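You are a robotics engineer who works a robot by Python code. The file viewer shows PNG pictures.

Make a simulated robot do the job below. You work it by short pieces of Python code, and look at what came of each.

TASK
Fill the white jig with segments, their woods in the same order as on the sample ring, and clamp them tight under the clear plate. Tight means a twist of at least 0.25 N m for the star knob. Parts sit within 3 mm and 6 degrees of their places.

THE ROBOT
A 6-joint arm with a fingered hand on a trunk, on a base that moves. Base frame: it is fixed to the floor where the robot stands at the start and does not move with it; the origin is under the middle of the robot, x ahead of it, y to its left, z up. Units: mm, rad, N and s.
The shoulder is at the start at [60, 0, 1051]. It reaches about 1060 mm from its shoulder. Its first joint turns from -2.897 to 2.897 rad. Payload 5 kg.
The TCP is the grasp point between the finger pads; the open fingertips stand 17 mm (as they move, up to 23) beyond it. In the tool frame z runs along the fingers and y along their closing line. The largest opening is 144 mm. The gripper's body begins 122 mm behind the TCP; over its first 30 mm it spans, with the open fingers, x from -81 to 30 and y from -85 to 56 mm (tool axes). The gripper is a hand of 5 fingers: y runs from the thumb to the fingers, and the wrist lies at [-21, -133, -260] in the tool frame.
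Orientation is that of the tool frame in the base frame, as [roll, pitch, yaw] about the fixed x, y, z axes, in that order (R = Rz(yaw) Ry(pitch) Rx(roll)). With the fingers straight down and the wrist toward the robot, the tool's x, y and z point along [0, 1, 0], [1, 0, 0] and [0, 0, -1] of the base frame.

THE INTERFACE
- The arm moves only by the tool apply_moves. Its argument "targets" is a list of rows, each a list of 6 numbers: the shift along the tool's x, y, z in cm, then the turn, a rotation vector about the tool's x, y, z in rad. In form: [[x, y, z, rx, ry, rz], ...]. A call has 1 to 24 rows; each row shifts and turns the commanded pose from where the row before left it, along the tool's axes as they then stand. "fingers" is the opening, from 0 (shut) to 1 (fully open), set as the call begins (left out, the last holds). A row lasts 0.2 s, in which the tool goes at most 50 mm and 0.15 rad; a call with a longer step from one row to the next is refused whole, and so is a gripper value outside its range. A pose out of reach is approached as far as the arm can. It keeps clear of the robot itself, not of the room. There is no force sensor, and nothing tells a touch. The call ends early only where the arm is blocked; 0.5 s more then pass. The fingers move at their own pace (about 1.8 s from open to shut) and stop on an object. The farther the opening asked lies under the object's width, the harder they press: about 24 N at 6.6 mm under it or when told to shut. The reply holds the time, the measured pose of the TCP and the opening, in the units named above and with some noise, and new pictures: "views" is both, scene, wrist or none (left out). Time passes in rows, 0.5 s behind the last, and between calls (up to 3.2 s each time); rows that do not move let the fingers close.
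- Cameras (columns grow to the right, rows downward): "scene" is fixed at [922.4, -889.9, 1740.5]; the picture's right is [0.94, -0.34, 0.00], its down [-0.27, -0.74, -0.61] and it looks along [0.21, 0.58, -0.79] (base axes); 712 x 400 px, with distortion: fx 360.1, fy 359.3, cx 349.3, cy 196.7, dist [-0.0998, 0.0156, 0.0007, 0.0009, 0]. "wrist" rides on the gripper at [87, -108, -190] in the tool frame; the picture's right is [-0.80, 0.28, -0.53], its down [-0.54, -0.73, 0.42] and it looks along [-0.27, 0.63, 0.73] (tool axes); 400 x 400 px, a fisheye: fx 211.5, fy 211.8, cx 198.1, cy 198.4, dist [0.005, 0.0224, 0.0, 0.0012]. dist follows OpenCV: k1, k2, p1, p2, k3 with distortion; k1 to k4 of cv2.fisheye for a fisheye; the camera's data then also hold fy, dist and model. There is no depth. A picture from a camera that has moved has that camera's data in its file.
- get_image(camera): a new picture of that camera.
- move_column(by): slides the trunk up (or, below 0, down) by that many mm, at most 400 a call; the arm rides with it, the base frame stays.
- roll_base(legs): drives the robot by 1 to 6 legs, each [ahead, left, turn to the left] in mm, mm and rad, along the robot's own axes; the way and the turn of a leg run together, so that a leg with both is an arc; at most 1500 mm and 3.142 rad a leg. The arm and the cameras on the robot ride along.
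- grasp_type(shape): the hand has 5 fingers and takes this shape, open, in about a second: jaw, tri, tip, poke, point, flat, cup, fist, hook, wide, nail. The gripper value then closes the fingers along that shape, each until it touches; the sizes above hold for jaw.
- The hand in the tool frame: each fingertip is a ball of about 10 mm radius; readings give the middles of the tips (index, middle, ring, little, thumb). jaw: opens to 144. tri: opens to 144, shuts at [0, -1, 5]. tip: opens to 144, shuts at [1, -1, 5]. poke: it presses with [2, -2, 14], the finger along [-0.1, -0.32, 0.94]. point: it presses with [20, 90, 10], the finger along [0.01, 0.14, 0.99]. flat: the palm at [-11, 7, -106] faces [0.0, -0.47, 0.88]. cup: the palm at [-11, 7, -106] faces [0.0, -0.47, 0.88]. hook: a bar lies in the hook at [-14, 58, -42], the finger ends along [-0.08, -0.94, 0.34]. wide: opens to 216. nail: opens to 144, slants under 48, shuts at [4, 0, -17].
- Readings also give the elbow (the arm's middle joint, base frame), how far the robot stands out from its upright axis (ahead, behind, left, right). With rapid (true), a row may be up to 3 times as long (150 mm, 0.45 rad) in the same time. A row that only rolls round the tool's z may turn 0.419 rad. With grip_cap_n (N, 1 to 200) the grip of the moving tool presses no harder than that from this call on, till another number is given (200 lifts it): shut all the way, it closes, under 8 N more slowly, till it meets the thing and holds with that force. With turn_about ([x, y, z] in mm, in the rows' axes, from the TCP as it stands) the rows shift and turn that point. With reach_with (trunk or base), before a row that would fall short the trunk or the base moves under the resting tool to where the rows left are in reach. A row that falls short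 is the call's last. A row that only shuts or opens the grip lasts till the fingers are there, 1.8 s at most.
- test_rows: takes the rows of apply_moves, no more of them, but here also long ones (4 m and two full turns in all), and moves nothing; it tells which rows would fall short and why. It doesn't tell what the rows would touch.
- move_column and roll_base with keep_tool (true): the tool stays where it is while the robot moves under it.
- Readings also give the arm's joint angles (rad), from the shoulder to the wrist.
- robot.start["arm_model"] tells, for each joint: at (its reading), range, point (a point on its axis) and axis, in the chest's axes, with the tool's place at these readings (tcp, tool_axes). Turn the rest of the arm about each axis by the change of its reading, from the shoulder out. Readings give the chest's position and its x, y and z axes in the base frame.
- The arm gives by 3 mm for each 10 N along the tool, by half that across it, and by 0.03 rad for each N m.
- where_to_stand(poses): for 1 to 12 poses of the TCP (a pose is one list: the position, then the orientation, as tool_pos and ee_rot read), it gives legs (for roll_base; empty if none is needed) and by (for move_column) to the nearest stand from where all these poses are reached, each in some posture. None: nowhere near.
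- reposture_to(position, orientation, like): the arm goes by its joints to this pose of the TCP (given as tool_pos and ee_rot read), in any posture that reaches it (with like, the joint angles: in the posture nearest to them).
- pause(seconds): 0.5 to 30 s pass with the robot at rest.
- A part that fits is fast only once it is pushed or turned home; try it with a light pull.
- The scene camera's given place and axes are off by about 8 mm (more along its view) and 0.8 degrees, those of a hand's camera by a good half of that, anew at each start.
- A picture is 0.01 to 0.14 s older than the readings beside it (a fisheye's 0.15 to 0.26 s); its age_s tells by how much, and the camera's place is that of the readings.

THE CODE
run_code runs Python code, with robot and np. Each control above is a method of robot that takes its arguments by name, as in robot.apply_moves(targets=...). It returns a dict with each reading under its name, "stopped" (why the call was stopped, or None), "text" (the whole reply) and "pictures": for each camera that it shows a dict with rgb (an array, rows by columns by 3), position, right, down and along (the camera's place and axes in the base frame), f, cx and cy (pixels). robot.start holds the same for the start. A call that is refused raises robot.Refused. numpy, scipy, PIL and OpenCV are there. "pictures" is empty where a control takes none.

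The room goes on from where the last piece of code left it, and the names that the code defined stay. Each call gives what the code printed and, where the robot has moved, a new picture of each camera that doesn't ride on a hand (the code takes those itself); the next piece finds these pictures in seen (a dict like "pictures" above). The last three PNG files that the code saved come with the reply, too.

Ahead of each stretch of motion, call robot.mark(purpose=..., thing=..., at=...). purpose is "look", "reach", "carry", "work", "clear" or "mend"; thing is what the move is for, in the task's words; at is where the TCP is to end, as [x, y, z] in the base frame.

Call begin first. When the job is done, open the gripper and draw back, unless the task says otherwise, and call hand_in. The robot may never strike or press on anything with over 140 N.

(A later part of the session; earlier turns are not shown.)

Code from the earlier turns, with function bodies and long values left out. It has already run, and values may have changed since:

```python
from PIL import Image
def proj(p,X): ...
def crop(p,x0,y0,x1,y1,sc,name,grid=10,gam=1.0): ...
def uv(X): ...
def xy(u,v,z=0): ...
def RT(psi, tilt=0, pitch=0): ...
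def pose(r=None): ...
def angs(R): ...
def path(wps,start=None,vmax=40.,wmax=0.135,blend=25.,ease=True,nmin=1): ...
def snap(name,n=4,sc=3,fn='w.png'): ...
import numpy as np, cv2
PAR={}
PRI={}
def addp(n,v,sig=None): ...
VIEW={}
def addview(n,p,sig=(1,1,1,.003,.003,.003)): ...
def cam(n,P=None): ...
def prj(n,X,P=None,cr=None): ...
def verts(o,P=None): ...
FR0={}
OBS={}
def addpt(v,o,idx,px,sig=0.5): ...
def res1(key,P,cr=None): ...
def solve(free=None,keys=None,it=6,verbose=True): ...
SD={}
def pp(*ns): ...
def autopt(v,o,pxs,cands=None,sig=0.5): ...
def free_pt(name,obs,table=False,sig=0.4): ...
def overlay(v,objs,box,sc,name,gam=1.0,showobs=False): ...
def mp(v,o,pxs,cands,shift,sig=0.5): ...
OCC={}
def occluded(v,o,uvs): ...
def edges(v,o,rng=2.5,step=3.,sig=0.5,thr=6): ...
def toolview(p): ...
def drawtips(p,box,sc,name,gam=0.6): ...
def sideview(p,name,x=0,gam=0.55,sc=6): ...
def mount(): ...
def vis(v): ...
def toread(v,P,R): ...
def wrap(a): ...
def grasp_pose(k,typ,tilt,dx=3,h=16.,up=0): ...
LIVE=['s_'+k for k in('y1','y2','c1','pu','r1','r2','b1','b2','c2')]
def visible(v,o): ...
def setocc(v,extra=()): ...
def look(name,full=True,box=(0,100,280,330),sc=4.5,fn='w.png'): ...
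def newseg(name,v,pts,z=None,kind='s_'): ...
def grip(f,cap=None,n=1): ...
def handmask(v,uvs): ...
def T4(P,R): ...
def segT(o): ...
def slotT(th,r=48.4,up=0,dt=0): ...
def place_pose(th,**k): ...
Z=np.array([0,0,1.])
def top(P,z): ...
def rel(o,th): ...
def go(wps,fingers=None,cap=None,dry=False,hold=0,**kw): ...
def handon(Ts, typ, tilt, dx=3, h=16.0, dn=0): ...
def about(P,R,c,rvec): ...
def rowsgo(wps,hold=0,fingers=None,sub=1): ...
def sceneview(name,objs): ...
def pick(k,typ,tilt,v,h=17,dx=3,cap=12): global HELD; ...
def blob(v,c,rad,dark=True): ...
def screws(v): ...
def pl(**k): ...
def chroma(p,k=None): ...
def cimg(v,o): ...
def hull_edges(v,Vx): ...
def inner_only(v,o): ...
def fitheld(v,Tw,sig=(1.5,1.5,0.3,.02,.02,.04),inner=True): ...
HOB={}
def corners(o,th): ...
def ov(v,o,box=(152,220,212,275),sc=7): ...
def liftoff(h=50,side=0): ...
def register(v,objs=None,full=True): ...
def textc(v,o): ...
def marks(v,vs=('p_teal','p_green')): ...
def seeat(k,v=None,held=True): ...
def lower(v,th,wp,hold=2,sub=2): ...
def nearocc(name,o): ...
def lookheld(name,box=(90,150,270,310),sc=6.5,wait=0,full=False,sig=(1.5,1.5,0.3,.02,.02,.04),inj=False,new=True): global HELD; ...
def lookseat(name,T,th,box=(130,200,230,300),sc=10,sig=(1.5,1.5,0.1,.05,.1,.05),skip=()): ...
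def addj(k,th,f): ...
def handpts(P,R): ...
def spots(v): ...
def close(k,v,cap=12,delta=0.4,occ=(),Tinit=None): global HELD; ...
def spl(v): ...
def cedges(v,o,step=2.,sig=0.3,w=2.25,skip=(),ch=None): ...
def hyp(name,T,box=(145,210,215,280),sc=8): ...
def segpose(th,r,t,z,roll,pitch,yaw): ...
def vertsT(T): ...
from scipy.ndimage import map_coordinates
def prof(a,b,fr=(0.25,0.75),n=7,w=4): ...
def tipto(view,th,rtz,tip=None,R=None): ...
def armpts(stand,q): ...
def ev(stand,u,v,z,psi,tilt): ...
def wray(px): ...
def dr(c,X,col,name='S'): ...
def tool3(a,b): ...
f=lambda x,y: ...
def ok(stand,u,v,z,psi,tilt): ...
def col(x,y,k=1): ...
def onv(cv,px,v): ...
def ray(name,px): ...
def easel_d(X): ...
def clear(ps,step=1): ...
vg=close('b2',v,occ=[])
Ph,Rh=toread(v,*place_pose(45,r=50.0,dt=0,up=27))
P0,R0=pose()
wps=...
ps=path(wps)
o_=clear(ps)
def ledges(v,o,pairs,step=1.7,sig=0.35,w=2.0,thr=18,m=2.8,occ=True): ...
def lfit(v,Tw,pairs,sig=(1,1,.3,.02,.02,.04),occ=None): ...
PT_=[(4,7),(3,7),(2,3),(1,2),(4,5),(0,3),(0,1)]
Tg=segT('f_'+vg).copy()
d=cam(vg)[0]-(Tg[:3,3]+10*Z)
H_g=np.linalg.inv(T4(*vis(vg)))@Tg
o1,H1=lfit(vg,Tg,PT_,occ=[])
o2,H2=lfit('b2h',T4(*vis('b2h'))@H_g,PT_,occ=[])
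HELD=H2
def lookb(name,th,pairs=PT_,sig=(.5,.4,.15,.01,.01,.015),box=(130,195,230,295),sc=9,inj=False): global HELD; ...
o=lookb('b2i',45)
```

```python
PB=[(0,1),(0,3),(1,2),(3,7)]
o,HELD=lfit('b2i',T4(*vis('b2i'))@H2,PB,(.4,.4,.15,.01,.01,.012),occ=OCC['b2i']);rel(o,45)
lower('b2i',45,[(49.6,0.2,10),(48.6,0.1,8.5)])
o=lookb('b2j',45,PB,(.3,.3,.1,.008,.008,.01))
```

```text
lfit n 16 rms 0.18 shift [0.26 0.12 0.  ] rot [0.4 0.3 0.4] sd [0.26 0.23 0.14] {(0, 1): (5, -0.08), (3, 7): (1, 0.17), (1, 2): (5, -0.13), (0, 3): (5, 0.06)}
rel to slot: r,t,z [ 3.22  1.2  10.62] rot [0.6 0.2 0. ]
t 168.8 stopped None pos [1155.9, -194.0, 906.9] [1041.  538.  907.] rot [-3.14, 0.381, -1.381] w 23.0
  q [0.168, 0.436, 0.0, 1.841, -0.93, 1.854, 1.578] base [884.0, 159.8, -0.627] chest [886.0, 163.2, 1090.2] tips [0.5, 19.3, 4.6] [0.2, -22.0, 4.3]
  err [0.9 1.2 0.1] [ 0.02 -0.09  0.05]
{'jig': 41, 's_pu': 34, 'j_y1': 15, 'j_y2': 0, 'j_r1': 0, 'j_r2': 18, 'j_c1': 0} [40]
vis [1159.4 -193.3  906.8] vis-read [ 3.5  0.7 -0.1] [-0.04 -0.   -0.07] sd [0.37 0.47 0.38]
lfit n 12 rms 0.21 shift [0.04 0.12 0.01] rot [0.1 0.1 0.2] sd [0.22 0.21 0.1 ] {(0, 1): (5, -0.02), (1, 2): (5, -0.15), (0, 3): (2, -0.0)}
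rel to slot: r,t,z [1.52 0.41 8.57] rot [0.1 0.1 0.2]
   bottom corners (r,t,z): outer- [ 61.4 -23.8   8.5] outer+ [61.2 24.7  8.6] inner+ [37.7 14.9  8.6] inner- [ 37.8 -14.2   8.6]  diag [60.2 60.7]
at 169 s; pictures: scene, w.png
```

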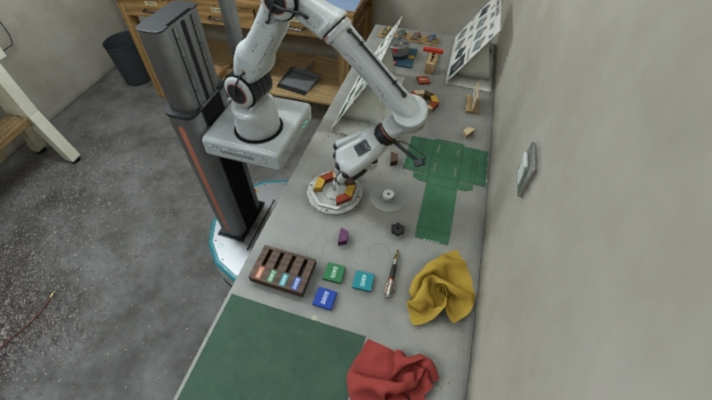

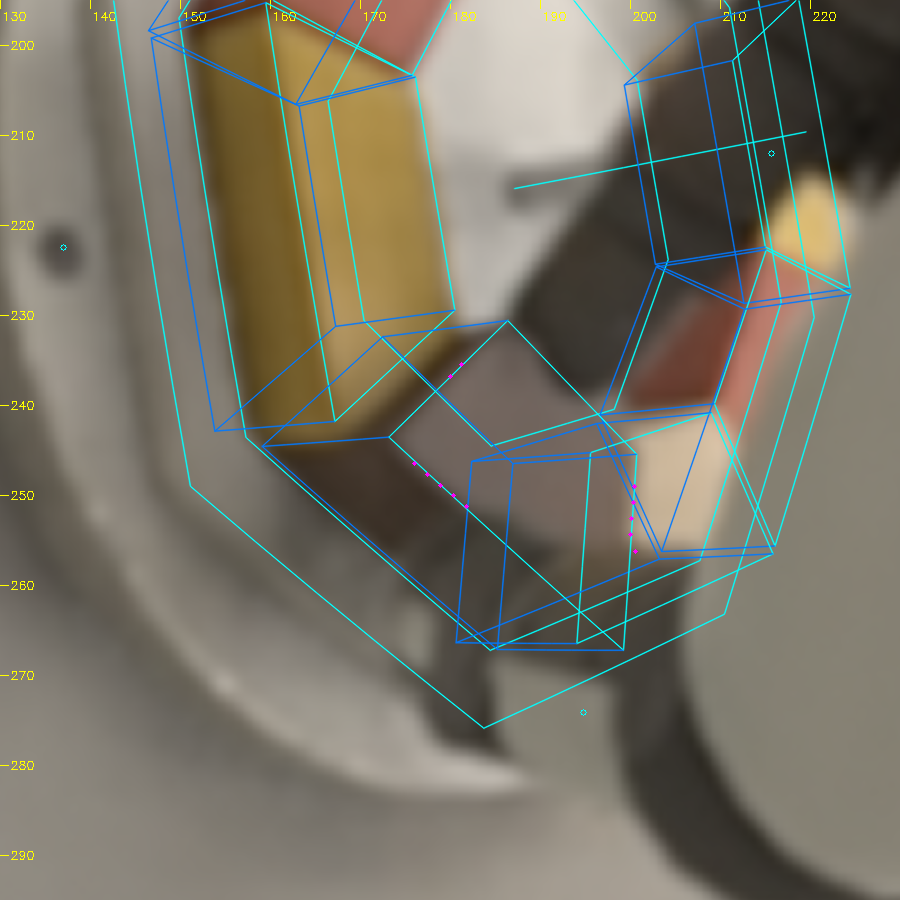

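```python
names=list(VIEW);i0=names.index('r2q');old=set(names[:i0])
for k in [k for k in OBS if k[1]=='j_y1' and k[0] in old]: OBS.pop(k)
def relj(k,th):
    T=np.linalg.inv(slotT(th,r=0))@segT(k);return np.r_[T[:2,3],np.degrees(np.arctan2(T[1,0],T[0,0]))].round(2)
print([relj(k,th) for k,th in[('j_y1',0),('j_r2',-45),('j_c1',90),('j_r1',135),('j_y2',180)]])
solve(it=3)
print([relj(k,th) for k,th in[('j_y1',0),('j_r2',-45),('j_c1',90),('j_r1',135),('j_y2',180)]])
print(vis('b2j')[0]-VIEW['b2j']['P'])
o,HELD=lfit('b2j',T4(*vis('b2j'))@HELD,PB,(.2,.2,.1,.005,.005,.005),occ=OCC['b2j']);rel(o,45)
overlay('b2j',['jig','s_pu'],(40,100,260,320),5,'w.png',gam=0.8);
crop(VIEW['b2h'],130,190,200,260,12,'c.png',gam=0.8)
```

```text
[array([48.13,  0.07,  0.23]), array([48.08,  0.89, -1.15]), array([ 4.849e+01, -7.000e-02,  3.000e-02]), array([48.26,  0.28, -0.93]), array([48.24, -0.3 ,  0.09])]
n 13586 rms 0.373 mad 0.223
[array([47.77,  1.09, -0.12]), array([48.  ,  0.76, -1.15]), array([ 4.856e+01, -9.000e-02,  2.000e-02]), array([48.29,  0.25, -0.79]), array([48.24, -0.31,  0.08])]
[3.29201359 0.69460783 0.00544142]
lfit n 12 rms 0.21 shift [0.03 0.06 0.01] rot [0.  0.  0.1] sd [0.16 0.16 0.09] {(0, 1): (5, -0.04), (1, 2): (5, -0.15), (0, 3): (2, -0.0)}
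rel to slot: r,t,z [1.36 0.5  8.68] rot [0.1 0.1 0.3]
at 169 s; pictures: w.png, c.png
```

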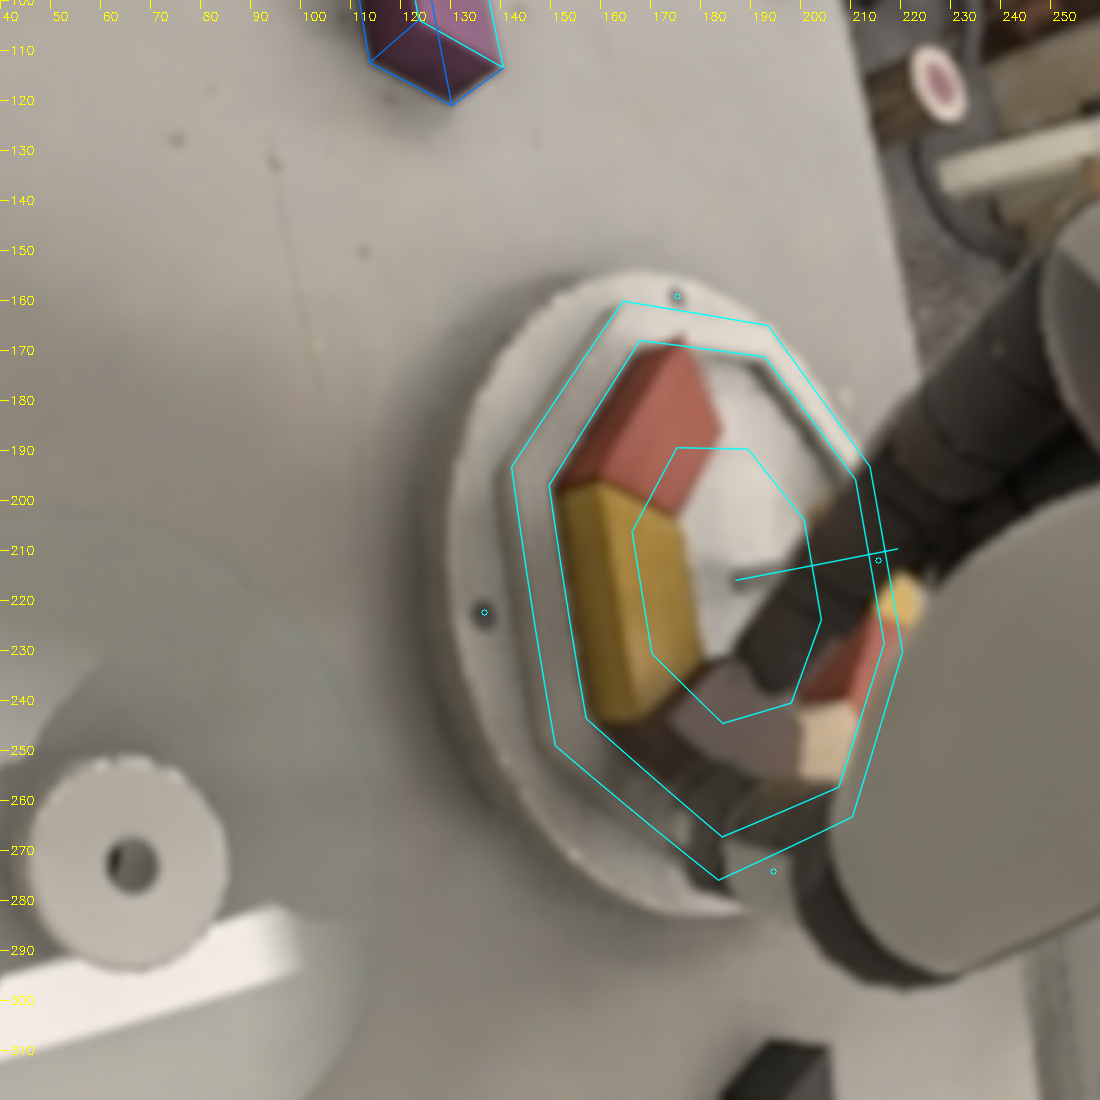

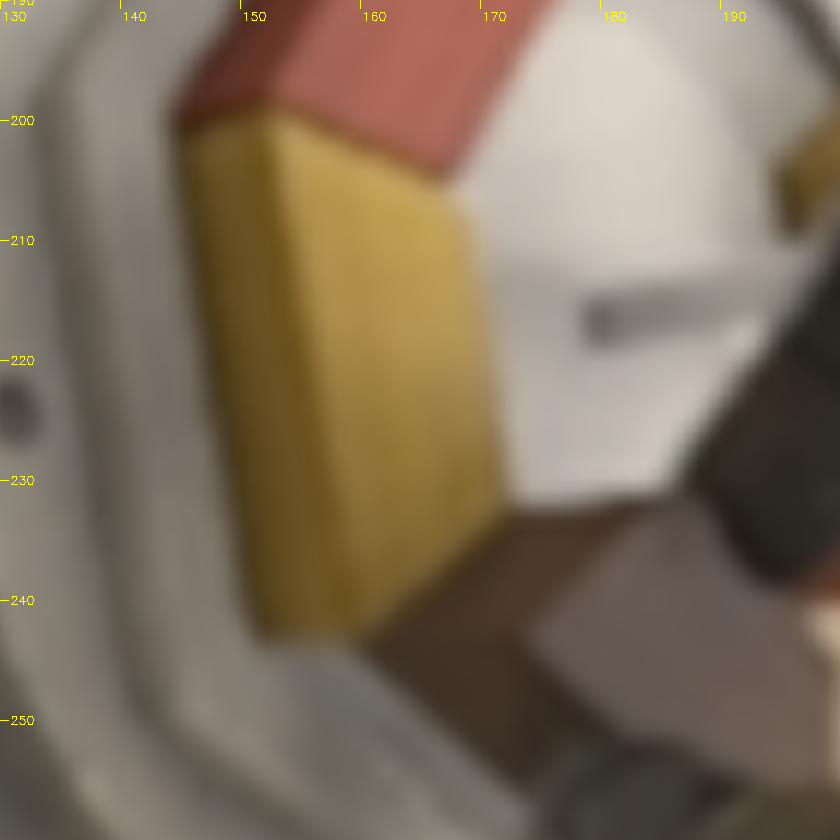

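```python
lower('b2j',45,[(48.3,0.6,8.0),(48.3,0.6,5.0),(48.4,0.6,0.8)])
o=lookb('b2k',45,PB,(.3,.3,.1,.01,.01,.01),inj=True)
```

```text
t 170.5 stopped None pos [1154.3, -194.4, 899.8] [1040.  537.  900.] rot [-3.141, 0.381, -1.385] w 22.9
  q [0.171, 0.447, 0.0, 1.847, -0.92, 1.831, 1.592] base [884.0, 159.8, -0.627] chest [886.2, 163.3, 1090.2] tips [0.8, 18.1, 4.9] [-0.4, -21.9, 4.1]
  err [-0.6 -0.4  0.8] [0.11 0.16 0.1 ]
{'jig': 40, 's_pu': 34, 'j_y1': 15, 'j_y2': 0, 'j_r1': 0, 'j_r2': 17, 'j_c1': 0} [40]
vis [1157.8 -193.8  899.7] vis-read [ 3.5  0.6 -0.1] [-0.03 -0.23  0.17] sd [0.36 0.46 0.37]
lfit n 10 rms 0.12 shift [0.22 0.35 0.03] rot [0.3 0.6 0.4] sd [0.23 0.24 0.1 ] {(0, 1): (5, -0.13), (1, 2): (5, -0.25)}
rel to slot: r,t,z [0.19 0.56 1.51] rot [0.4 0.5 0.7]
   bottom corners (r,t,z): outer- [ 60.2 -23.5   1.2] outer+ [59.6 25.   1.6] inner+ [36.3 15.   1.7] inner- [ 36.6 -14.2   1.5]  diag [59.2 59.8]
at 171 s; pictures: scene, w.png
```

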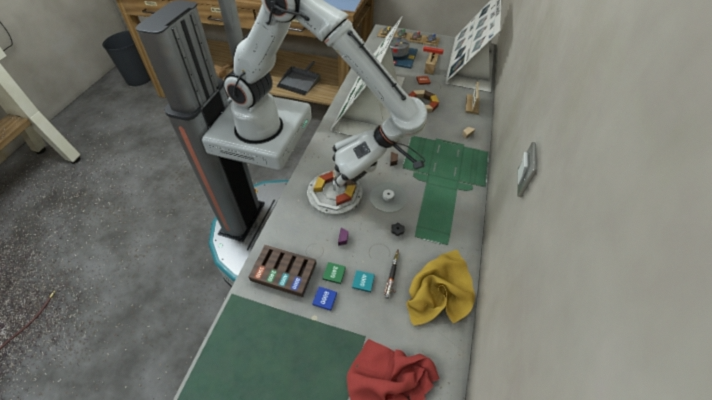

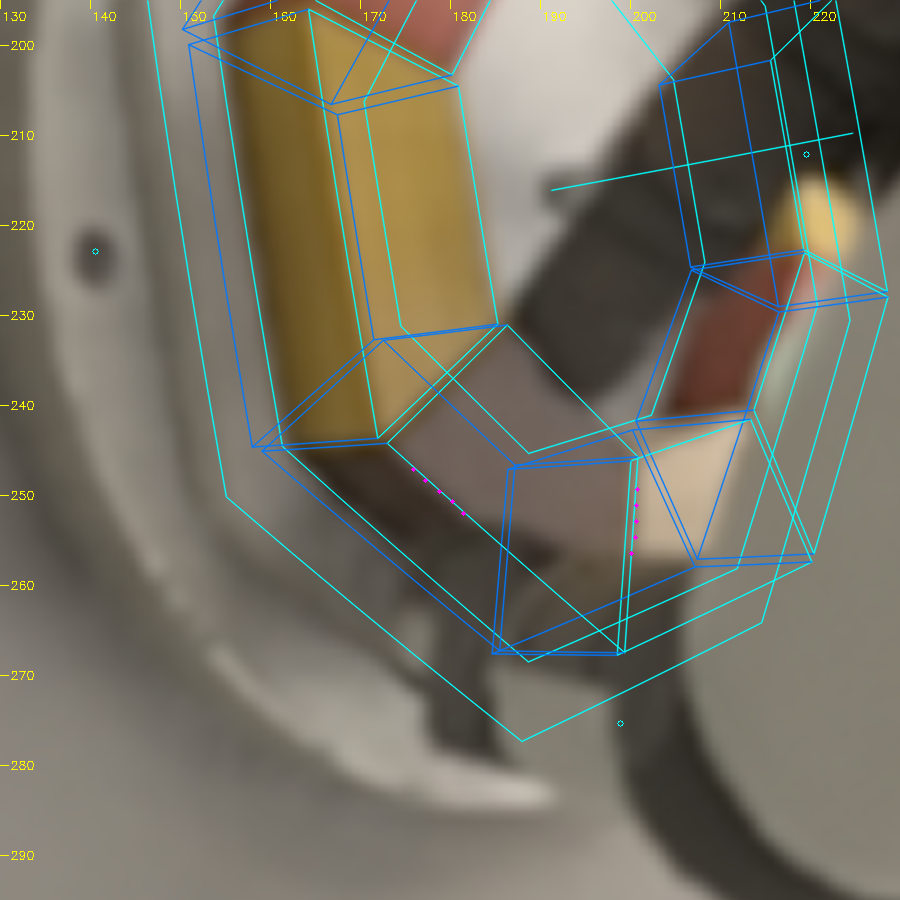

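```python
P0,R0=pose()
robot.mark(purpose='clear',thing='far brown segment',at=[float(a) for a in P0+48*Z])
grip(0.225,n=2)
liftoff(52,4)
p=snap('b2l',n=6,fn=None);addview('b2l',p);FR0['f_b2s']=slotT(45)[:3,:3];addp('f_b2s',np.r_[slotT(45,r=48.2,dt=0.6)[:3,3],0,0,0]);addj('b2',45,'f_b2s')
register('b2l',full=False)
overlay('b2l',['jig','j_b2','j_y1','j_c1'],(110,160,240,290),8,'w.png',showobs=False,gam=0.75);
```

```text
t 172.2 stopped None pos [1154.6, -195.6, 899.5] [1041.  536.  900.] rot [3.141, 0.379, -1.382] w 31.9
  q [0.171, 0.447, 0.0, 1.847, -0.922, 1.831, 1.59] base [884.0, 159.7, -0.627] chest [886.2, 163.1, 1090.2] tips [0.1, 25.2, 5.1] [-2.1, -27.1, 3.7]
t 173.5 stopped None pos [1154.5, -198.2, 951.0] [1043.  534.  951.] rot [3.141, 0.378, -1.382] w 34.0
  q [0.176, 0.372, 0.0, 1.812, -0.995, 1.974, 1.482] base [883.9, 159.8, -0.627] chest [885.9, 163.3, 1090.1] tips [0.4, 27.0, 5.0] [-2.1, -27.1, 3.7]
  err [-0.9  1.3 -0.5] [-0.06 -0.01 -0.  ]
{'jig': 63, 's_pu': 28, 's_b1': 17, 'j_y1': 14, 'j_y2': 3, 'j_r1': 10, 'j_r2': 17, 'j_c1': 0, 'j_b2': 7}
vis-read [ 2.6  1.1 -3.8] [-0.09 -0.13 -0.02] sd [0.38 0.4  0.31]
at 174 s; pictures: scene, w.png
```

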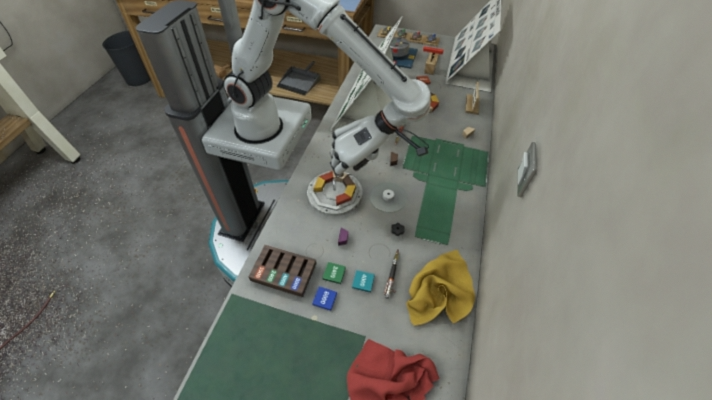

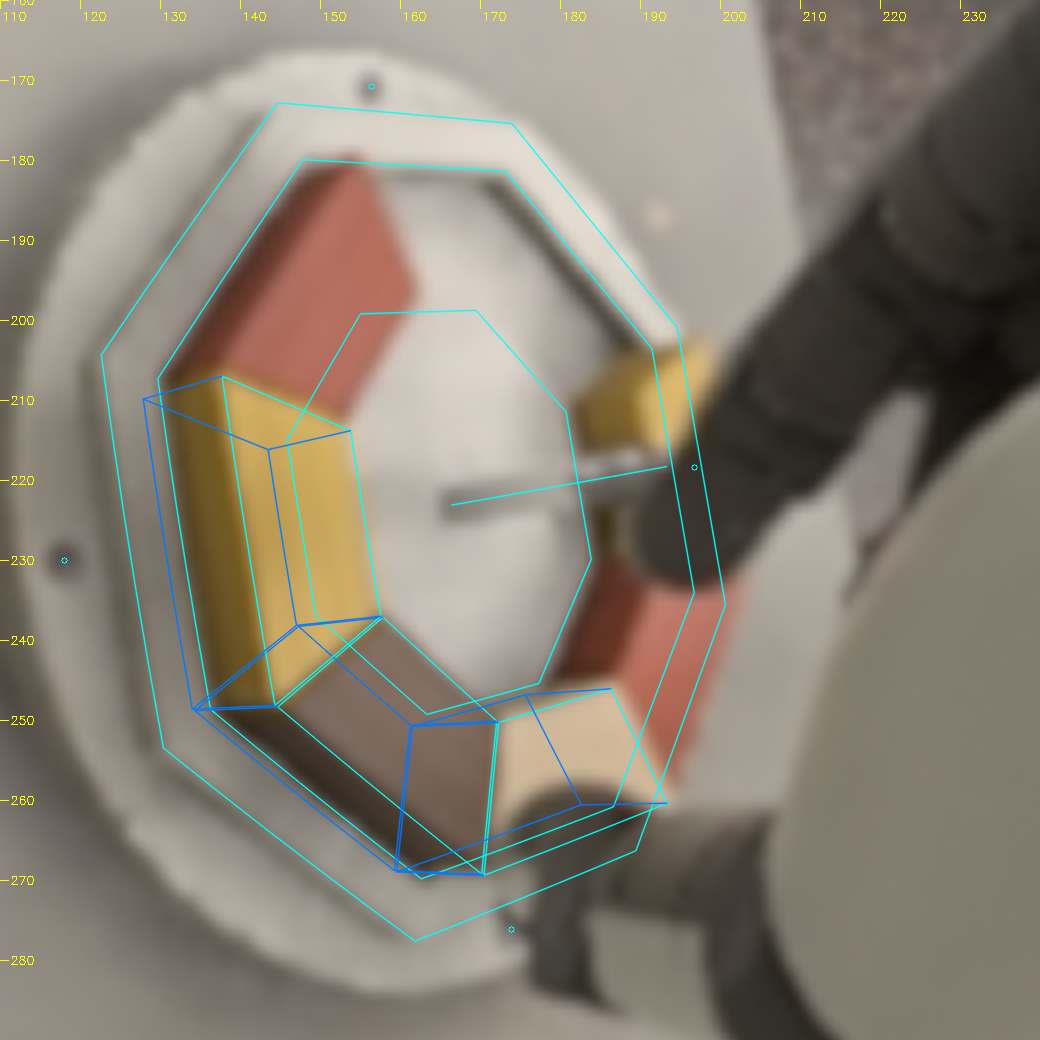

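```python
Pg,Rg=grasp_pose('b1','I',25,h=18.3,up=30);P0,R0=pose()
robot.mark(purpose='reach',thing='second brown segment',at=[float(a) for a in Pg-30*Z])
wps=[(P0+xy(18,22,16),RT(-138,22.5)),(Pg+xy(-8,-15,30),RT(-164,25)),(Pg,Rg)]
ps=path(wps);o_=clear(ps);assert o_[:,:3].min()>38
go(wps,fingers=0.31,hold=2)
p=look('b1a',box=(40,80,280,320),sc=4.5)
print(PAR['s_b1'],SD['s_b1'])
```

```text
min clearances arm/easel, hand/easel, wall, lowest hand z [158.  97. 118. 945.] at [7 6 7 7] qmin [ 0.06  0.38  1.42 -1.    1.97  1.47] qmax [ 0.18  0.69  1.81 -0.6   2.29  1.92]
rows 7 ikerr 0.0 max dq [0.02 0.06 0.1  0.09 0.11 0.11] qend [ 0.06  0.69  1.42 -0.6   2.21  1.92] reach ok
t 175.5 stopped None pos [1337.9, -131.0, 914.3] [1149.  698.  914.] rot [-3.138, 0.429, -2.005] w 46.5
  q [0.058, 0.686, 0.0, 1.428, -0.595, 2.197, 1.939] base [884.0, 159.8, -0.627] chest [886.4, 163.2, 1090.2] tips [0.1, 33.5, 6.1] [-0.5, -33.5, 3.8]
  err [1.2 0.1 0.5] [-0.46  0.01 -0.28] angs [-168.09, 24.58, 0.18]
{'jig': 31, 's_b1': 33, 'j_y1': 10, 'j_y2': 10, 'j_r1': 4, 'j_r2': 11, 'j_c1': 0, 'j_b2': 5}
n 14017 rms 0.377 mad 0.225
vis-read [ 1.7  0.7 -1.1] [0.09 0.25 0.02] sd [0.49 0.56 0.42]
[1339.74243555 -126.93663022    2.71233442] [0.2985317  0.27755939 0.00567899]
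at 176 s; pictures: scene, w.png
```

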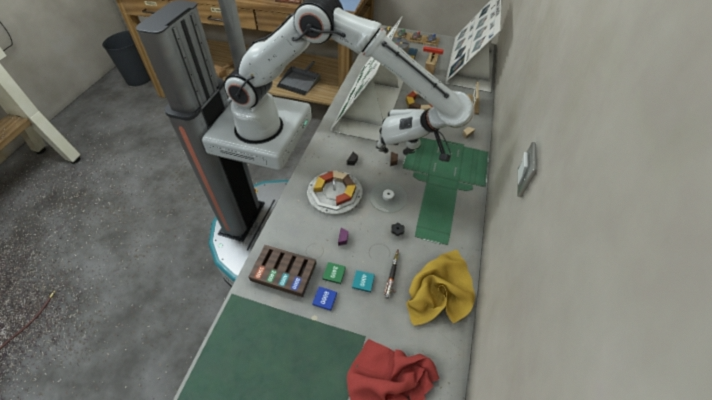

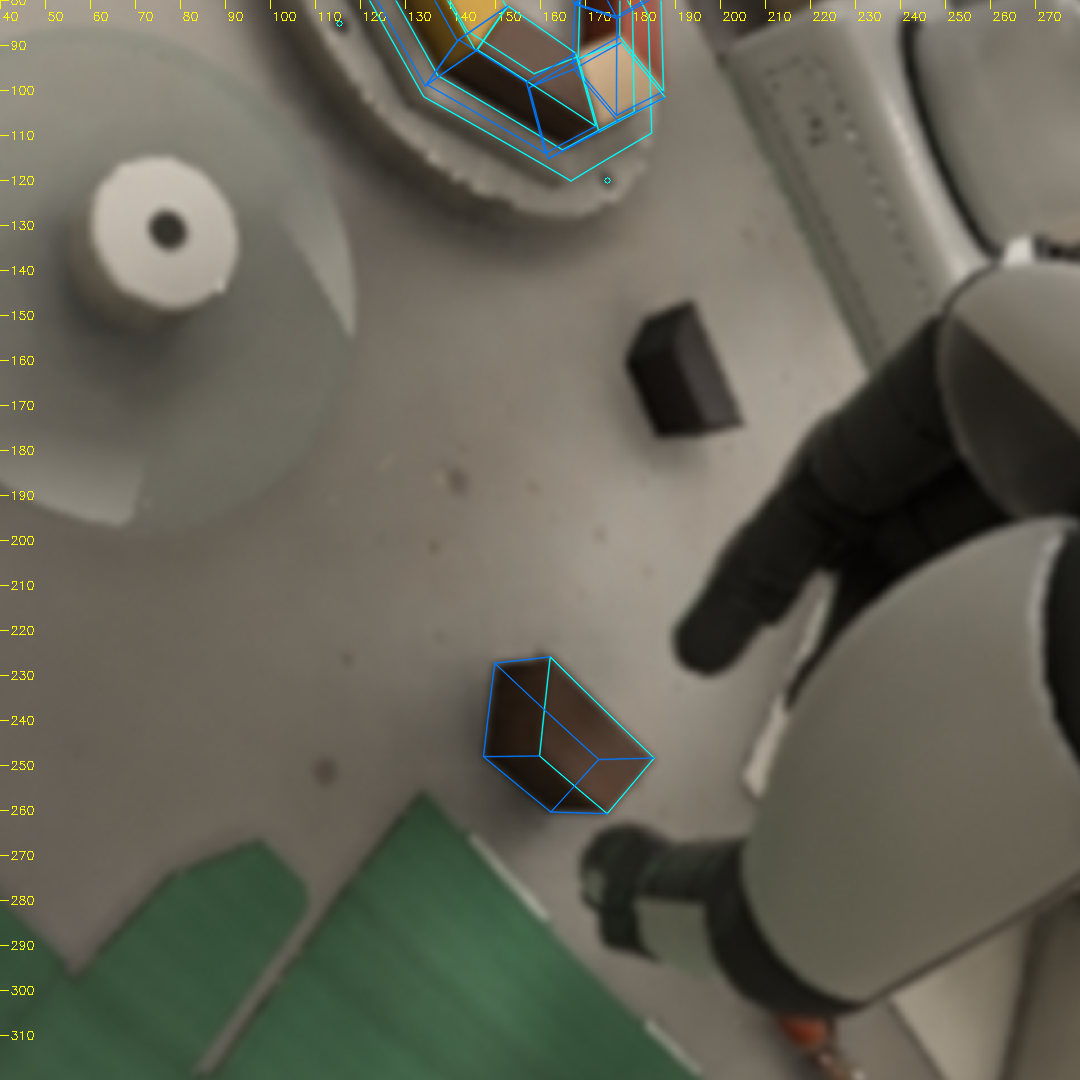

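```python
Pg,Rg=grasp_pose('b1','I',25,h=18.5)
w=[toread('b1a',Pg+d*Z,Rg) for d in(19,9,3,0)]
rowsgo(w,hold=2,fingers=0.28)
v=seeat('b1','b1a',held=False)
overlay(v,['s_b1'],(120,190,240,310),7,'w.png',showobs=True,gam=0.55);
```

```text
t 176.8 stopped None pos [1335.3, -132.2, 884.3] [1148.  695.  884.] rot [-3.14, 0.438, -1.998] w 40.5
  q [0.063, 0.726, 0.0, 1.443, -0.555, 2.122, 1.958] base [884.0, 159.7, -0.627] chest [886.5, 163.2, 1090.2] tips [-0.4, 30.6, 6.7] [-0.1, -30.5, 4.6]
  err [ 0.2 -0.6 -0.9] [0.14 0.14 0.1 ]
{'jig': 31, 's_b1': 24, 'j_y1': 11, 'j_y2': 9, 'j_r1': 4, 'j_r2': 11, 'j_c1': 0, 'j_b2': 5} [] vis-read [ 1.7  1.6 -0.9] sd [0.34 0.43 0.35]
G in seg frame [-0.1  2.6 17.8]
at 177 s; pictures: scene, w.png
```

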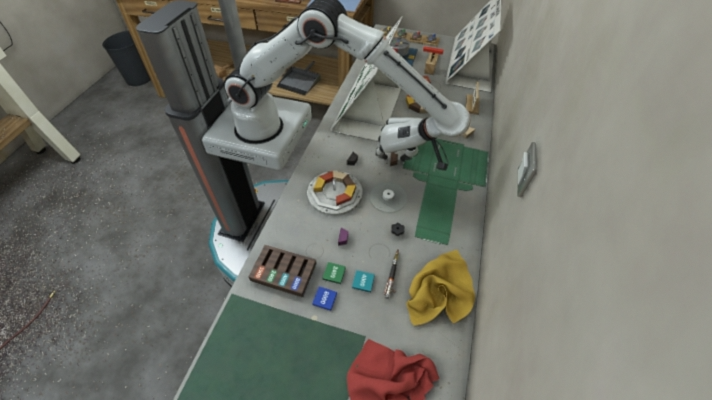

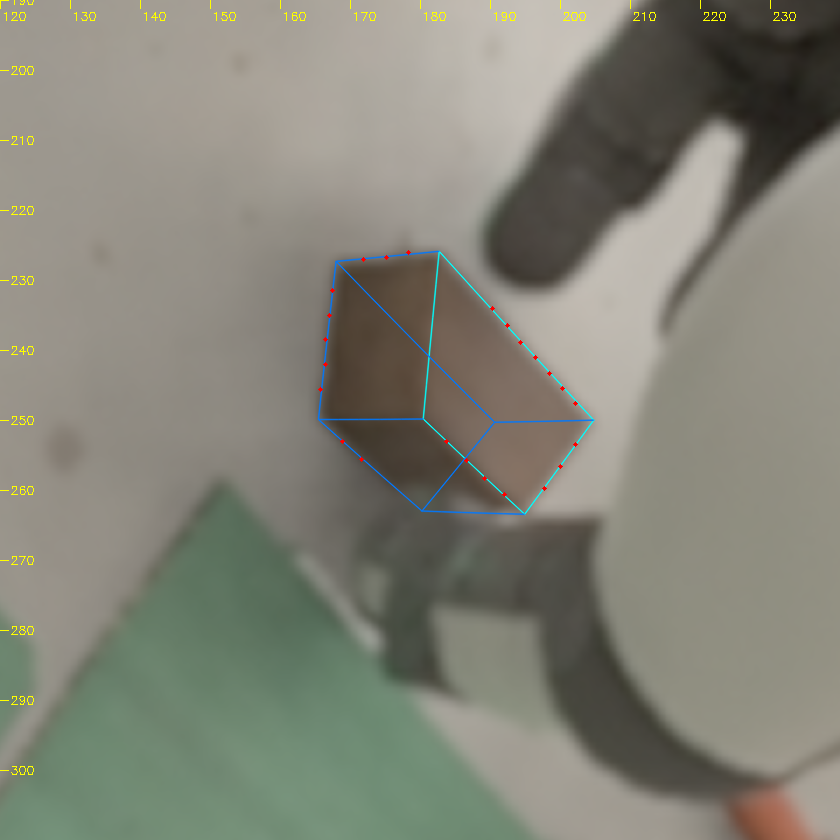

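```python
vg=close('b1',v,occ=[])
PI_=[(5,6),(1,5),(0,1),(0,3),(6,7),(1,2),(2,3)]
Hc=HELD.copy();o1,H1=lfit(vg,T4(*vis(vg))@HELD,PI_,sig=(.5,.5,.15,.005,.005,.02),occ=[])
Ph,Rh=toread(v,*place_pose(-135,r=49.5,dt=1.5,up=28));P0,R0=pose();print(uv(Ph),angs(Rh))
wps=[(P0+22*Z,R0),(xy(1125,670,958),RT(-162,25)),(xy(1040,545,980),RT(-145,25)),(np.r_[Ph[:2]+xy(3,3,0)[:2],968],RT(-134,25)),(Ph+12*Z,Rh),(Ph,Rh)]
ps=go(wps,dry=True);o_=clear(ps)
for P,R in ps[::1]:
    T=T4(P,R)@HELD;X=vertsT(T);th=P+R@[0,-21,4];print(uv(P),'seg bottom',X[:,2].min().round(0),'dist stud',np.linalg.norm(T[:2,3]-PAR['jig'][:2]).round(0),'thumb',np.linalg.norm(th[:2]-PAR['jig'][:2]).round(0),th[2].round(0))
```

```text
t 178.7 stopped None pos [1335.3, -132.2, 884.3] [1148.  695.  884.] rot [-3.14, 0.438, -1.998] w 20.8
  q [0.063, 0.726, 0.0, 1.443, -0.555, 2.122, 1.958] base [884.0, 159.8, -0.627] chest [886.5, 163.2, 1090.2] tips [0.5, 17.8, 4.9] [-0.3, -21.9, 4.3]
held fit n 22 rms 0.33 shift(n,t,z) [ 0.34 -0.28 -0.02] rot deg [0.4 0.  0.3] sd [0.16 0.21 0.1 ] [0.4 0.4 0.6]
tips in seg frame [[18.6, 3.2, 18.2], [-21.1, 2.9, 19.2]]
lfit n 29 rms 0.16 shift [-0.05  0.42 -0.03] rot [-0.1  0.   0.7] sd [0.14 0.21 0.14] {(0, 1): (6, -0.04), (1, 2): (2, -0.13), (1, 5): (5, -0.05), (0, 3): (2, -0.1), (6, 7): (4, -0.15), (5, 6): (10, 0.01)}
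[976. 465. 926.] (np.float64(-134.19), np.float64(25.46), np.float64(0.04))
rows 11 ikerr 0.0 max dq [0.05 0.07 0.07 0.1  0.1  0.11] qend [ 0.37  0.35  1.94 -1.    1.84  1.43] reach ok
min clearances arm/easel, hand/easel, wall, lowest hand z [148.  98. 118. 916.] at [0 2 0 0] qmin [ 0.06  0.3   1.43 -1.04  1.84  1.36] qmax [ 0.37  0.73  1.94 -0.56  2.31  1.96]
[1148.  695.  884.] seg bottom 862.0 dist stud 238.0 thumb 252.0 881.0
[1146.  694.  903.] seg bottom 880.0 dist stud 236.0 thumb 250.0 900.0
[1134.  680.  937.] seg bottom 914.0 dist stud 218.0 thumb 232.0 933.0
[1116.  657.  960.] seg bottom 937.0 dist stud 188.0 thumb 203.0 956.0
[1095.  625.  966.] seg bottom 943.0 dist stud 150.0 thumb 166.0 962.0
[1073.  594.  971.] seg bottom 949.0 dist stud 111.0 thumb 129.0 968.0
[1052.  562.  977.] seg bottom 954.0 dist stud 73.0 thumb 91.0 973.0
[1029.  531.  978.] seg bottom 955.0 dist stud 34.0 thumb 53.0 974.0
[1005.  502.  973.] seg bottom 950.0 dist stud 4.0 thumb 16.0 970.0
[983. 473. 963.] seg bottom 941.0 dist stud 41.0 thumb 22.0 960.0
[976. 465. 939.] seg bottom 917.0 dist stud 51.0 thumb 31.0 936.0
[976. 465. 926.] seg bottom 903.0 dist stud 52.0 thumb 32.0 922.0
at 179 s; pictures: scene, g.png
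```

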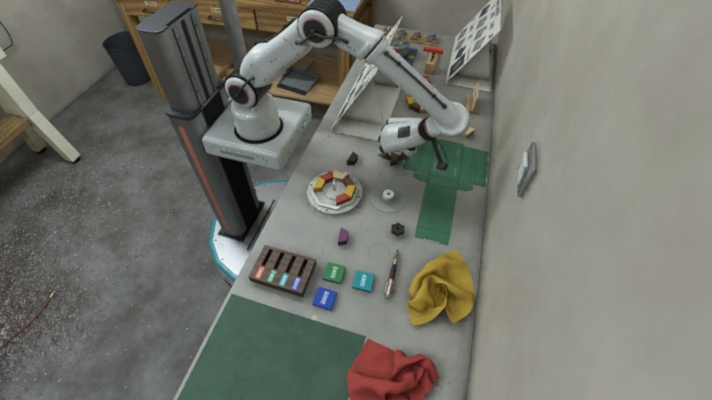

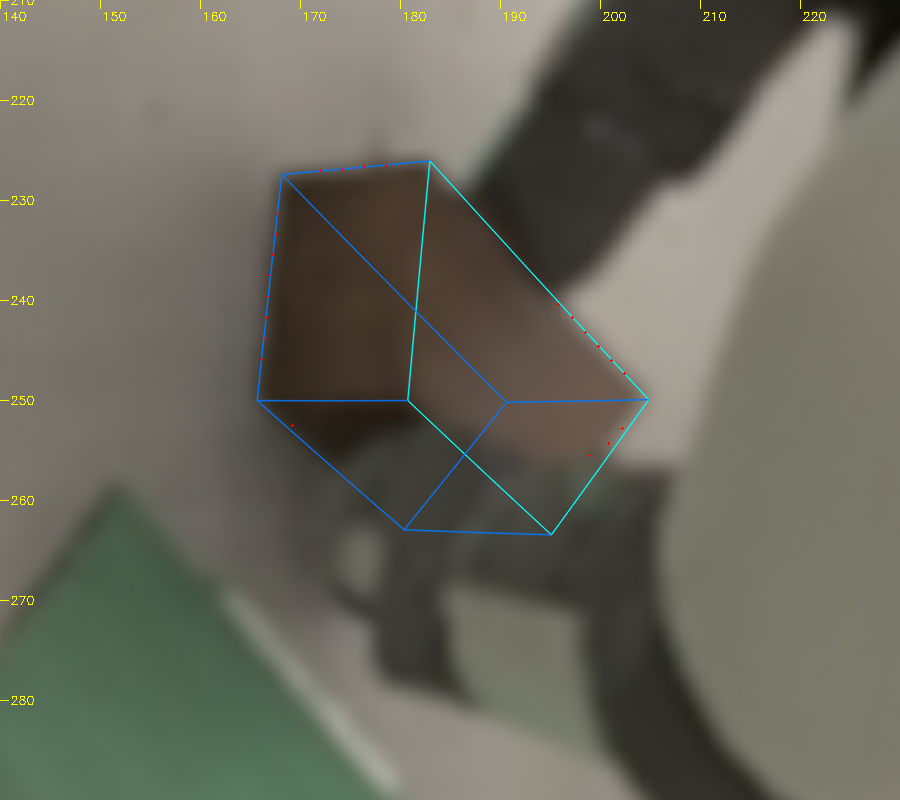

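```python
HELD=H1
robot.mark(purpose='carry',thing='second brown segment',at=[float(a) for a in place_pose(-135)[0]])
go(wps,hold=2,vmax=34)
o=lookb('b1h',-135,PI_,(.8,.8,.3,.015,.015,.035),box=(100,190,230,330),sc=7.5)
```

```text
rows 13 ikerr 0.0 max dq [0.04 0.06 0.06 0.09 0.09 0.09] qend [ 0.37  0.35  1.94 -1.    1.84  1.43] reach ok
t 182.2 stopped None pos [1057.8, -213.0, 924.8] [974. 464. 925.] rot [-3.134, 0.444, -1.413] w 20.6
  q [0.368, 0.344, 0.0, 1.943, -0.995, 1.838, 1.429] base [884.0, 159.8, -0.627] chest [885.7, 163.1, 1090.2] tips [0.5, 17.8, 4.9] [-0.3, -21.9, 4.3]
  err [-1.8  0.4 -0.9] [ 0.03 -0.35 -0.09] angs [-134.28, 25.44, 0.39]
{'jig': 68, 's_pu': 49, 'j_y1': 15, 'j_y2': 2, 'j_r1': 16, 'j_r2': 28, 'j_c1': 12, 'j_b2': 6} [40, 43]
vis [1061.1 -211.8  924.2] vis-read [ 3.3  1.2 -0.6] [ 0.11 -0.03 -0.02] sd [0.32 0.22 0.19]
lfit n 34 rms 0.16 shift [ 0.27 -0.12  0.06] rot [ 0.2 -0.   0.3] sd [0.27 0.31 0.26] {(0, 1): (5, -0.05), (1, 2): (10, 0.02), (1, 5): (5, 0.03), (0, 3): (2, -0.04), (6, 7): (4, -0.01), (5, 6): (8, -0.09)}
rel to slot: r,t,z [ 1.78  1.7  27.45] rot [0.1 0.3 0.9]
   bottom corners (r,t,z): outer- [ 61.9 -22.4  27.4] outer+ [61.1 26.1 27.4] inner+ [37.8 16.1 27.5] inner- [ 38.3 -13.   27.5]  diag [59.6 61.7]
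at 182 s; pictures: scene, w.png
```

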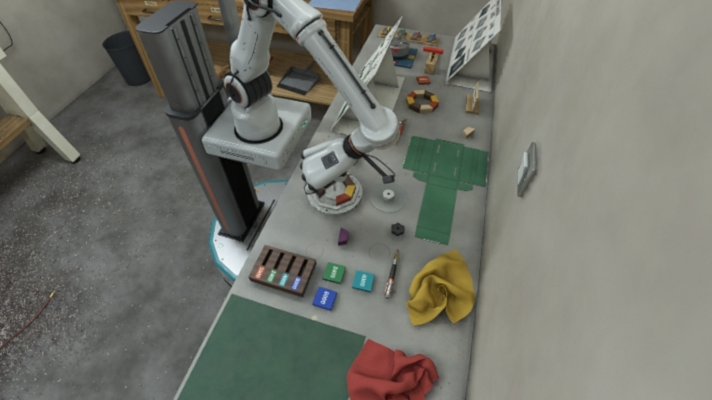

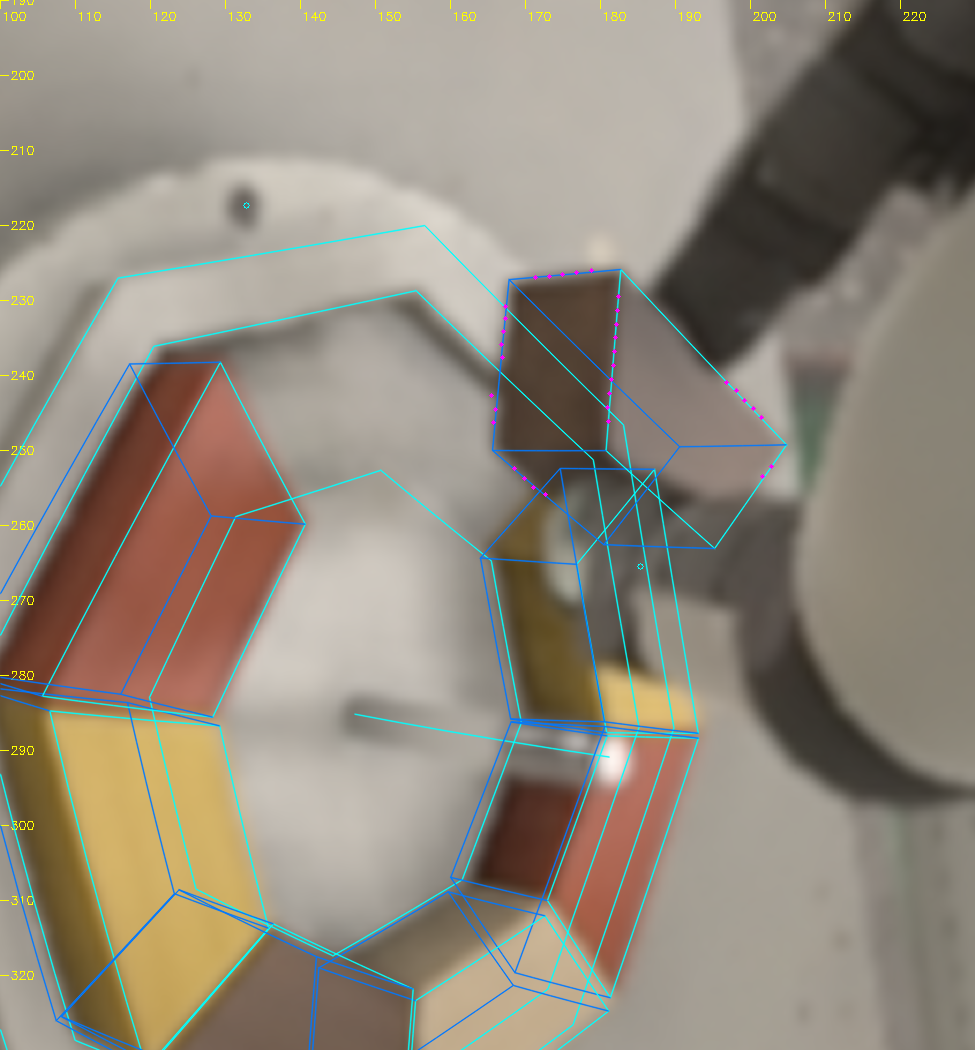

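```python
lower('b1h',-135,[(49.3,0.8,22),(48.7,0.2,15),(48.3,-0.3,8.5)])
o=lookb('b1i',-135,PI_,(.5,.5,.15,.01,.01,.02))
```

```text
t 183.9 stopped None pos [1059.1, -210.6, 907.1] [974. 467. 907.] rot [-3.141, 0.45, -1.432] w 20.8
  q [0.368, 0.38, 0.0, 1.946, -0.97, 1.799, 1.475] base [884.0, 159.8, -0.627] chest [885.7, 163.1, 1090.2] tips [0.5, 17.8, 4.9] [-0.3, -21.9, 4.3]
  err [0.1 0.2 1.3] [0.26 0.13 0.01]
{'jig': 72, 's_pu': 52, 'j_y1': 15, 'j_y2': 1, 'j_r1': 13, 'j_r2': 30, 'j_c1': 11, 'j_b2': 4} [40, 43, 't_sp1']
vis [1061.5 -210.4  905.5] vis-read [ 2.4  0.2 -1.6] [-0.05 -0.12  0.03] sd [0.26 0.19 0.17]
lfit n 36 rms 0.24 shift [-0.03  0.11  0.02] rot [ 0.1  0.1 -0. ] sd [0.18 0.22 0.14] {(0, 1): (6, -0.02), (1, 2): (10, 0.07), (1, 5): (5, -0.02), (0, 3): (2, 0.34), (6, 7): (4, 0.05), (5, 6): (9, -0.28)}
rel to slot: r,t,z [1.23 0.41 8.78] rot [-0.   0.1  0.1]
   bottom corners (r,t,z): outer- [ 61.  -23.8   8.8] outer+ [60.9 24.7  8.8] inner+ [37.5 15.   8.8] inner- [ 37.5 -14.2   8.8]  diag [60.  60.5]
at 184 s; pictures: scene, w.png
```

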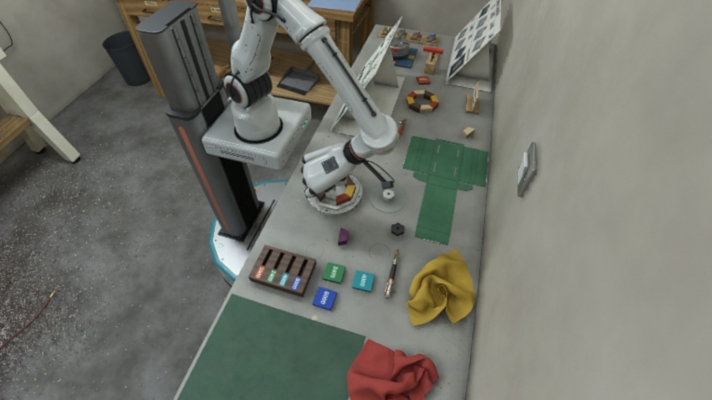

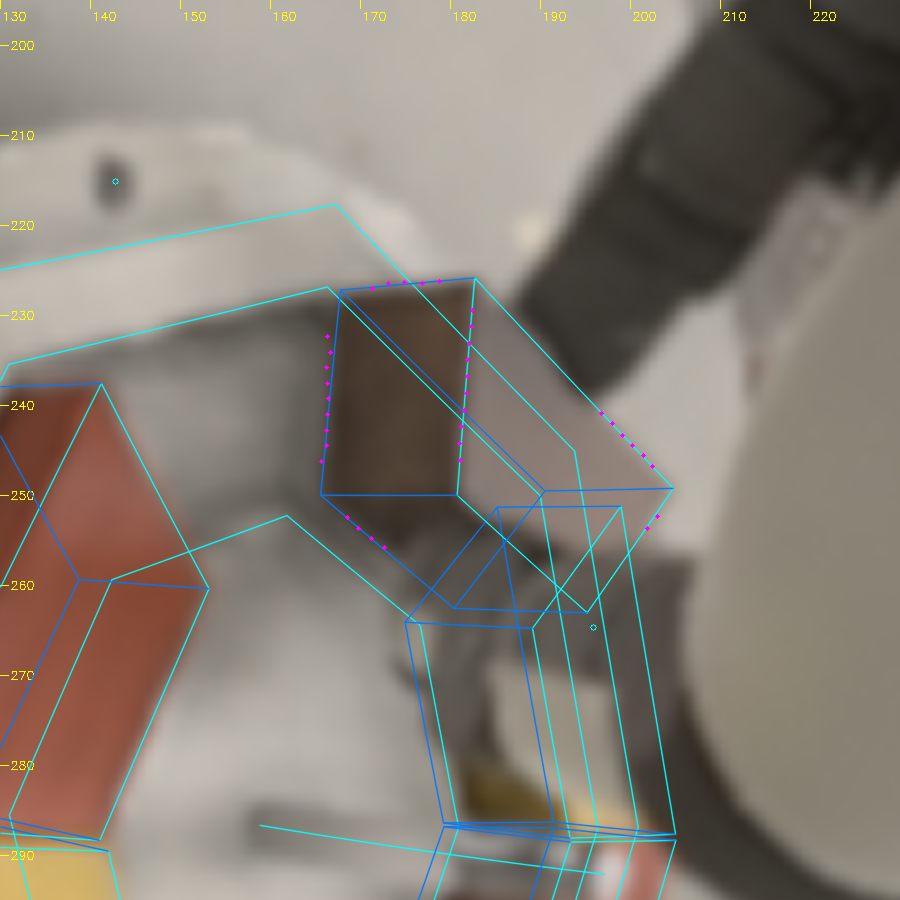

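```python
lower('b1i',-135,[(48.3,-0.3,8.0),(48.3,-0.3,5.0),(48.4,-0.3,0.8)])
o=lookb('b1j',-135,[(1,5),(0,1),(0,3),(1,2)],(.3,.3,.1,.01,.01,.012),inj=True)
```

```text
t 185.7 stopped None pos [1059.2, -211.2, 900.2] [974. 467. 900.] rot [-3.141, 0.45, -1.43] w 20.9
  q [0.365, 0.394, 0.0, 1.948, -0.963, 1.782, 1.491] base [884.0, 159.8, -0.627] chest [885.8, 163.3, 1090.2] tips [0.5, 17.8, 4.9] [1.2, -21.6, 4.3]
  err [-0.6 -1.5  1.1] [ 0.05 -0.05  0.17]
{'jig': 68, 's_pu': 55, 'j_y1': 16, 'j_y2': 0, 'j_r1': 12, 'j_r2': 27, 'j_c1': 12, 'j_b2': 4} [40, 43]
vis [1062.8 -209.8  898.7] vis-read [ 3.6  1.4 -1.5] [-0.14 -0.12  0.  ] sd [0.27 0.18 0.17]
lfit n 22 rms 0.3 shift [ 0.    0.3  -0.04] rot [ 0.2 -0.  -1. ] sd [0.18 0.21 0.09] {(0, 1): (6, 0.15), (1, 2): (10, 0.01), (0, 3): (1, -0.15), (1, 5): (5, -0.4)}
rel to slot: r,t,z [-0.19  0.33  1.91] rot [ 0.3 -0.  -0.8]
   bottom corners (r,t,z): outer- [ 59.2 -24.1   1.8] outer+ [59.9 24.4  2. ] inner+ [36.3 15.1  2. ] inner- [ 35.9 -14.1   1.8]  diag [58.9 59.6]
at 186 s; pictures: scene, w.png
```

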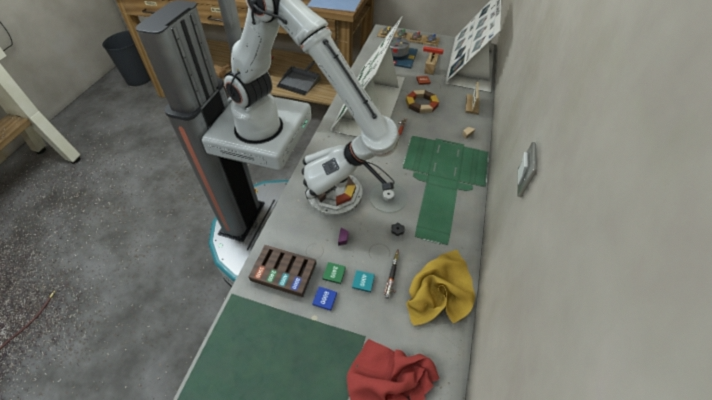

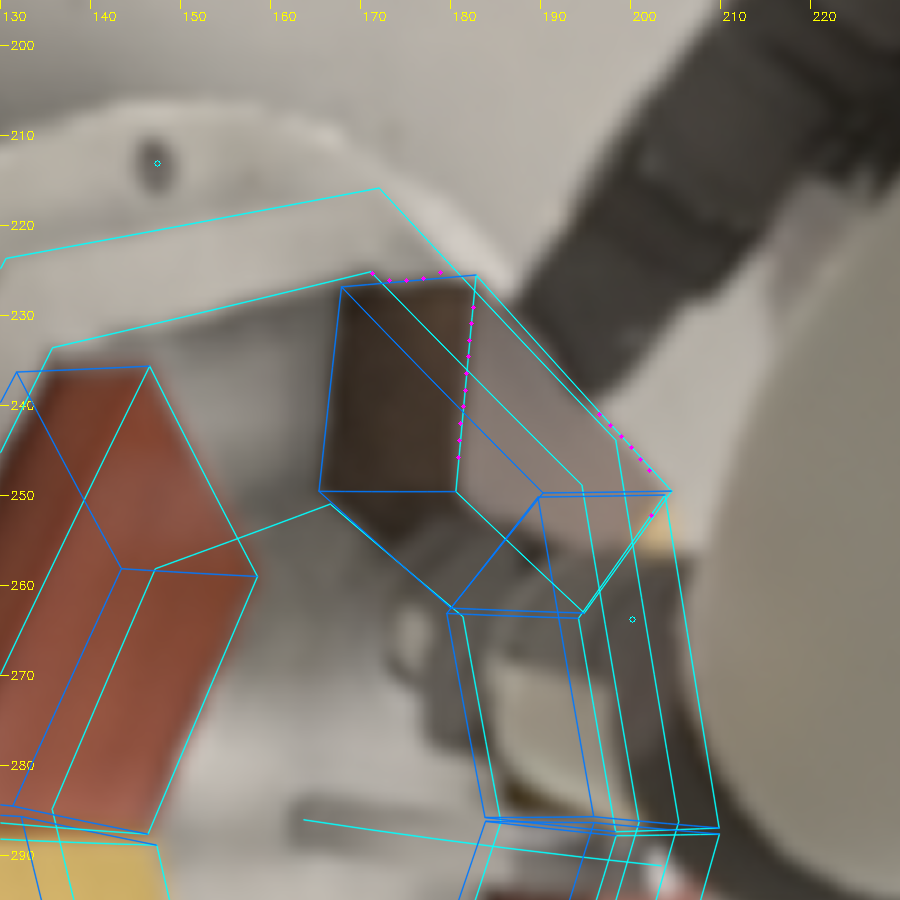

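```python
P0,R0=pose()
robot.mark(purpose='clear',thing='second brown segment',at=[float(a) for a in P0+52*Z])
grip(0.225,n=2)
Hs=HELD.copy()
o=lookb('b1k',-135,[(1,5),(0,1),(0,3),(1,2),(2,3),(5,6),(2,6)],(1,1,1.2,.04,.04,.03),inj=True)
```

```text
t 187.4 stopped None pos [1060.1, -210.0, 899.3] [974. 468. 899.] rot [-3.141, 0.45, -1.432] w 30.6
  q [0.365, 0.394, 0.0, 1.95, -0.96, 1.778, 1.492] base [884.0, 159.7, -0.627] chest [885.7, 163.1, 1090.2] tips [0.5, 26.8, 5.9] [0.2, -27.7, 3.8]
{'jig': 70, 's_pu': 55, 'j_y1': 16, 'j_y2': 0, 'j_r1': 13, 'j_r2': 30, 'j_c1': 12, 'j_b2': 4} [40, 43]
vis [1062.3 -209.8  897.5] vis-read [ 2.2  0.2 -1.8] [-0.1  -0.18  0.05] sd [0.27 0.18 0.17]
lfit n 43 rms 0.61 shift [-1.7   0.91 -0.03] rot [-0.4  0.7  0.4] sd [0.58 0.49 0.61] {(0, 1): (8, 0.02), (1, 2): (10, 0.07), (1, 5): (5, -0.42), (0, 3): (3, 1.13), (2, 3): (5, 0.07), (2, 6): (2, 2.04), (5, 6): (10, -0.16)}
rel to slot: r,t,z [-1.42  1.23  0.71] rot [-0.2  0.8 -0.5]
   bottom corners (r,t,z): outer- [ 58.1 -23.1   0.6] outer+ [58.5 25.4  0.5] inner+ [35.  15.9  0.8] inner- [ 34.7 -13.2   0.9]  diag [57.4 59.3]
at 187 s; pictures: scene, w.png
```

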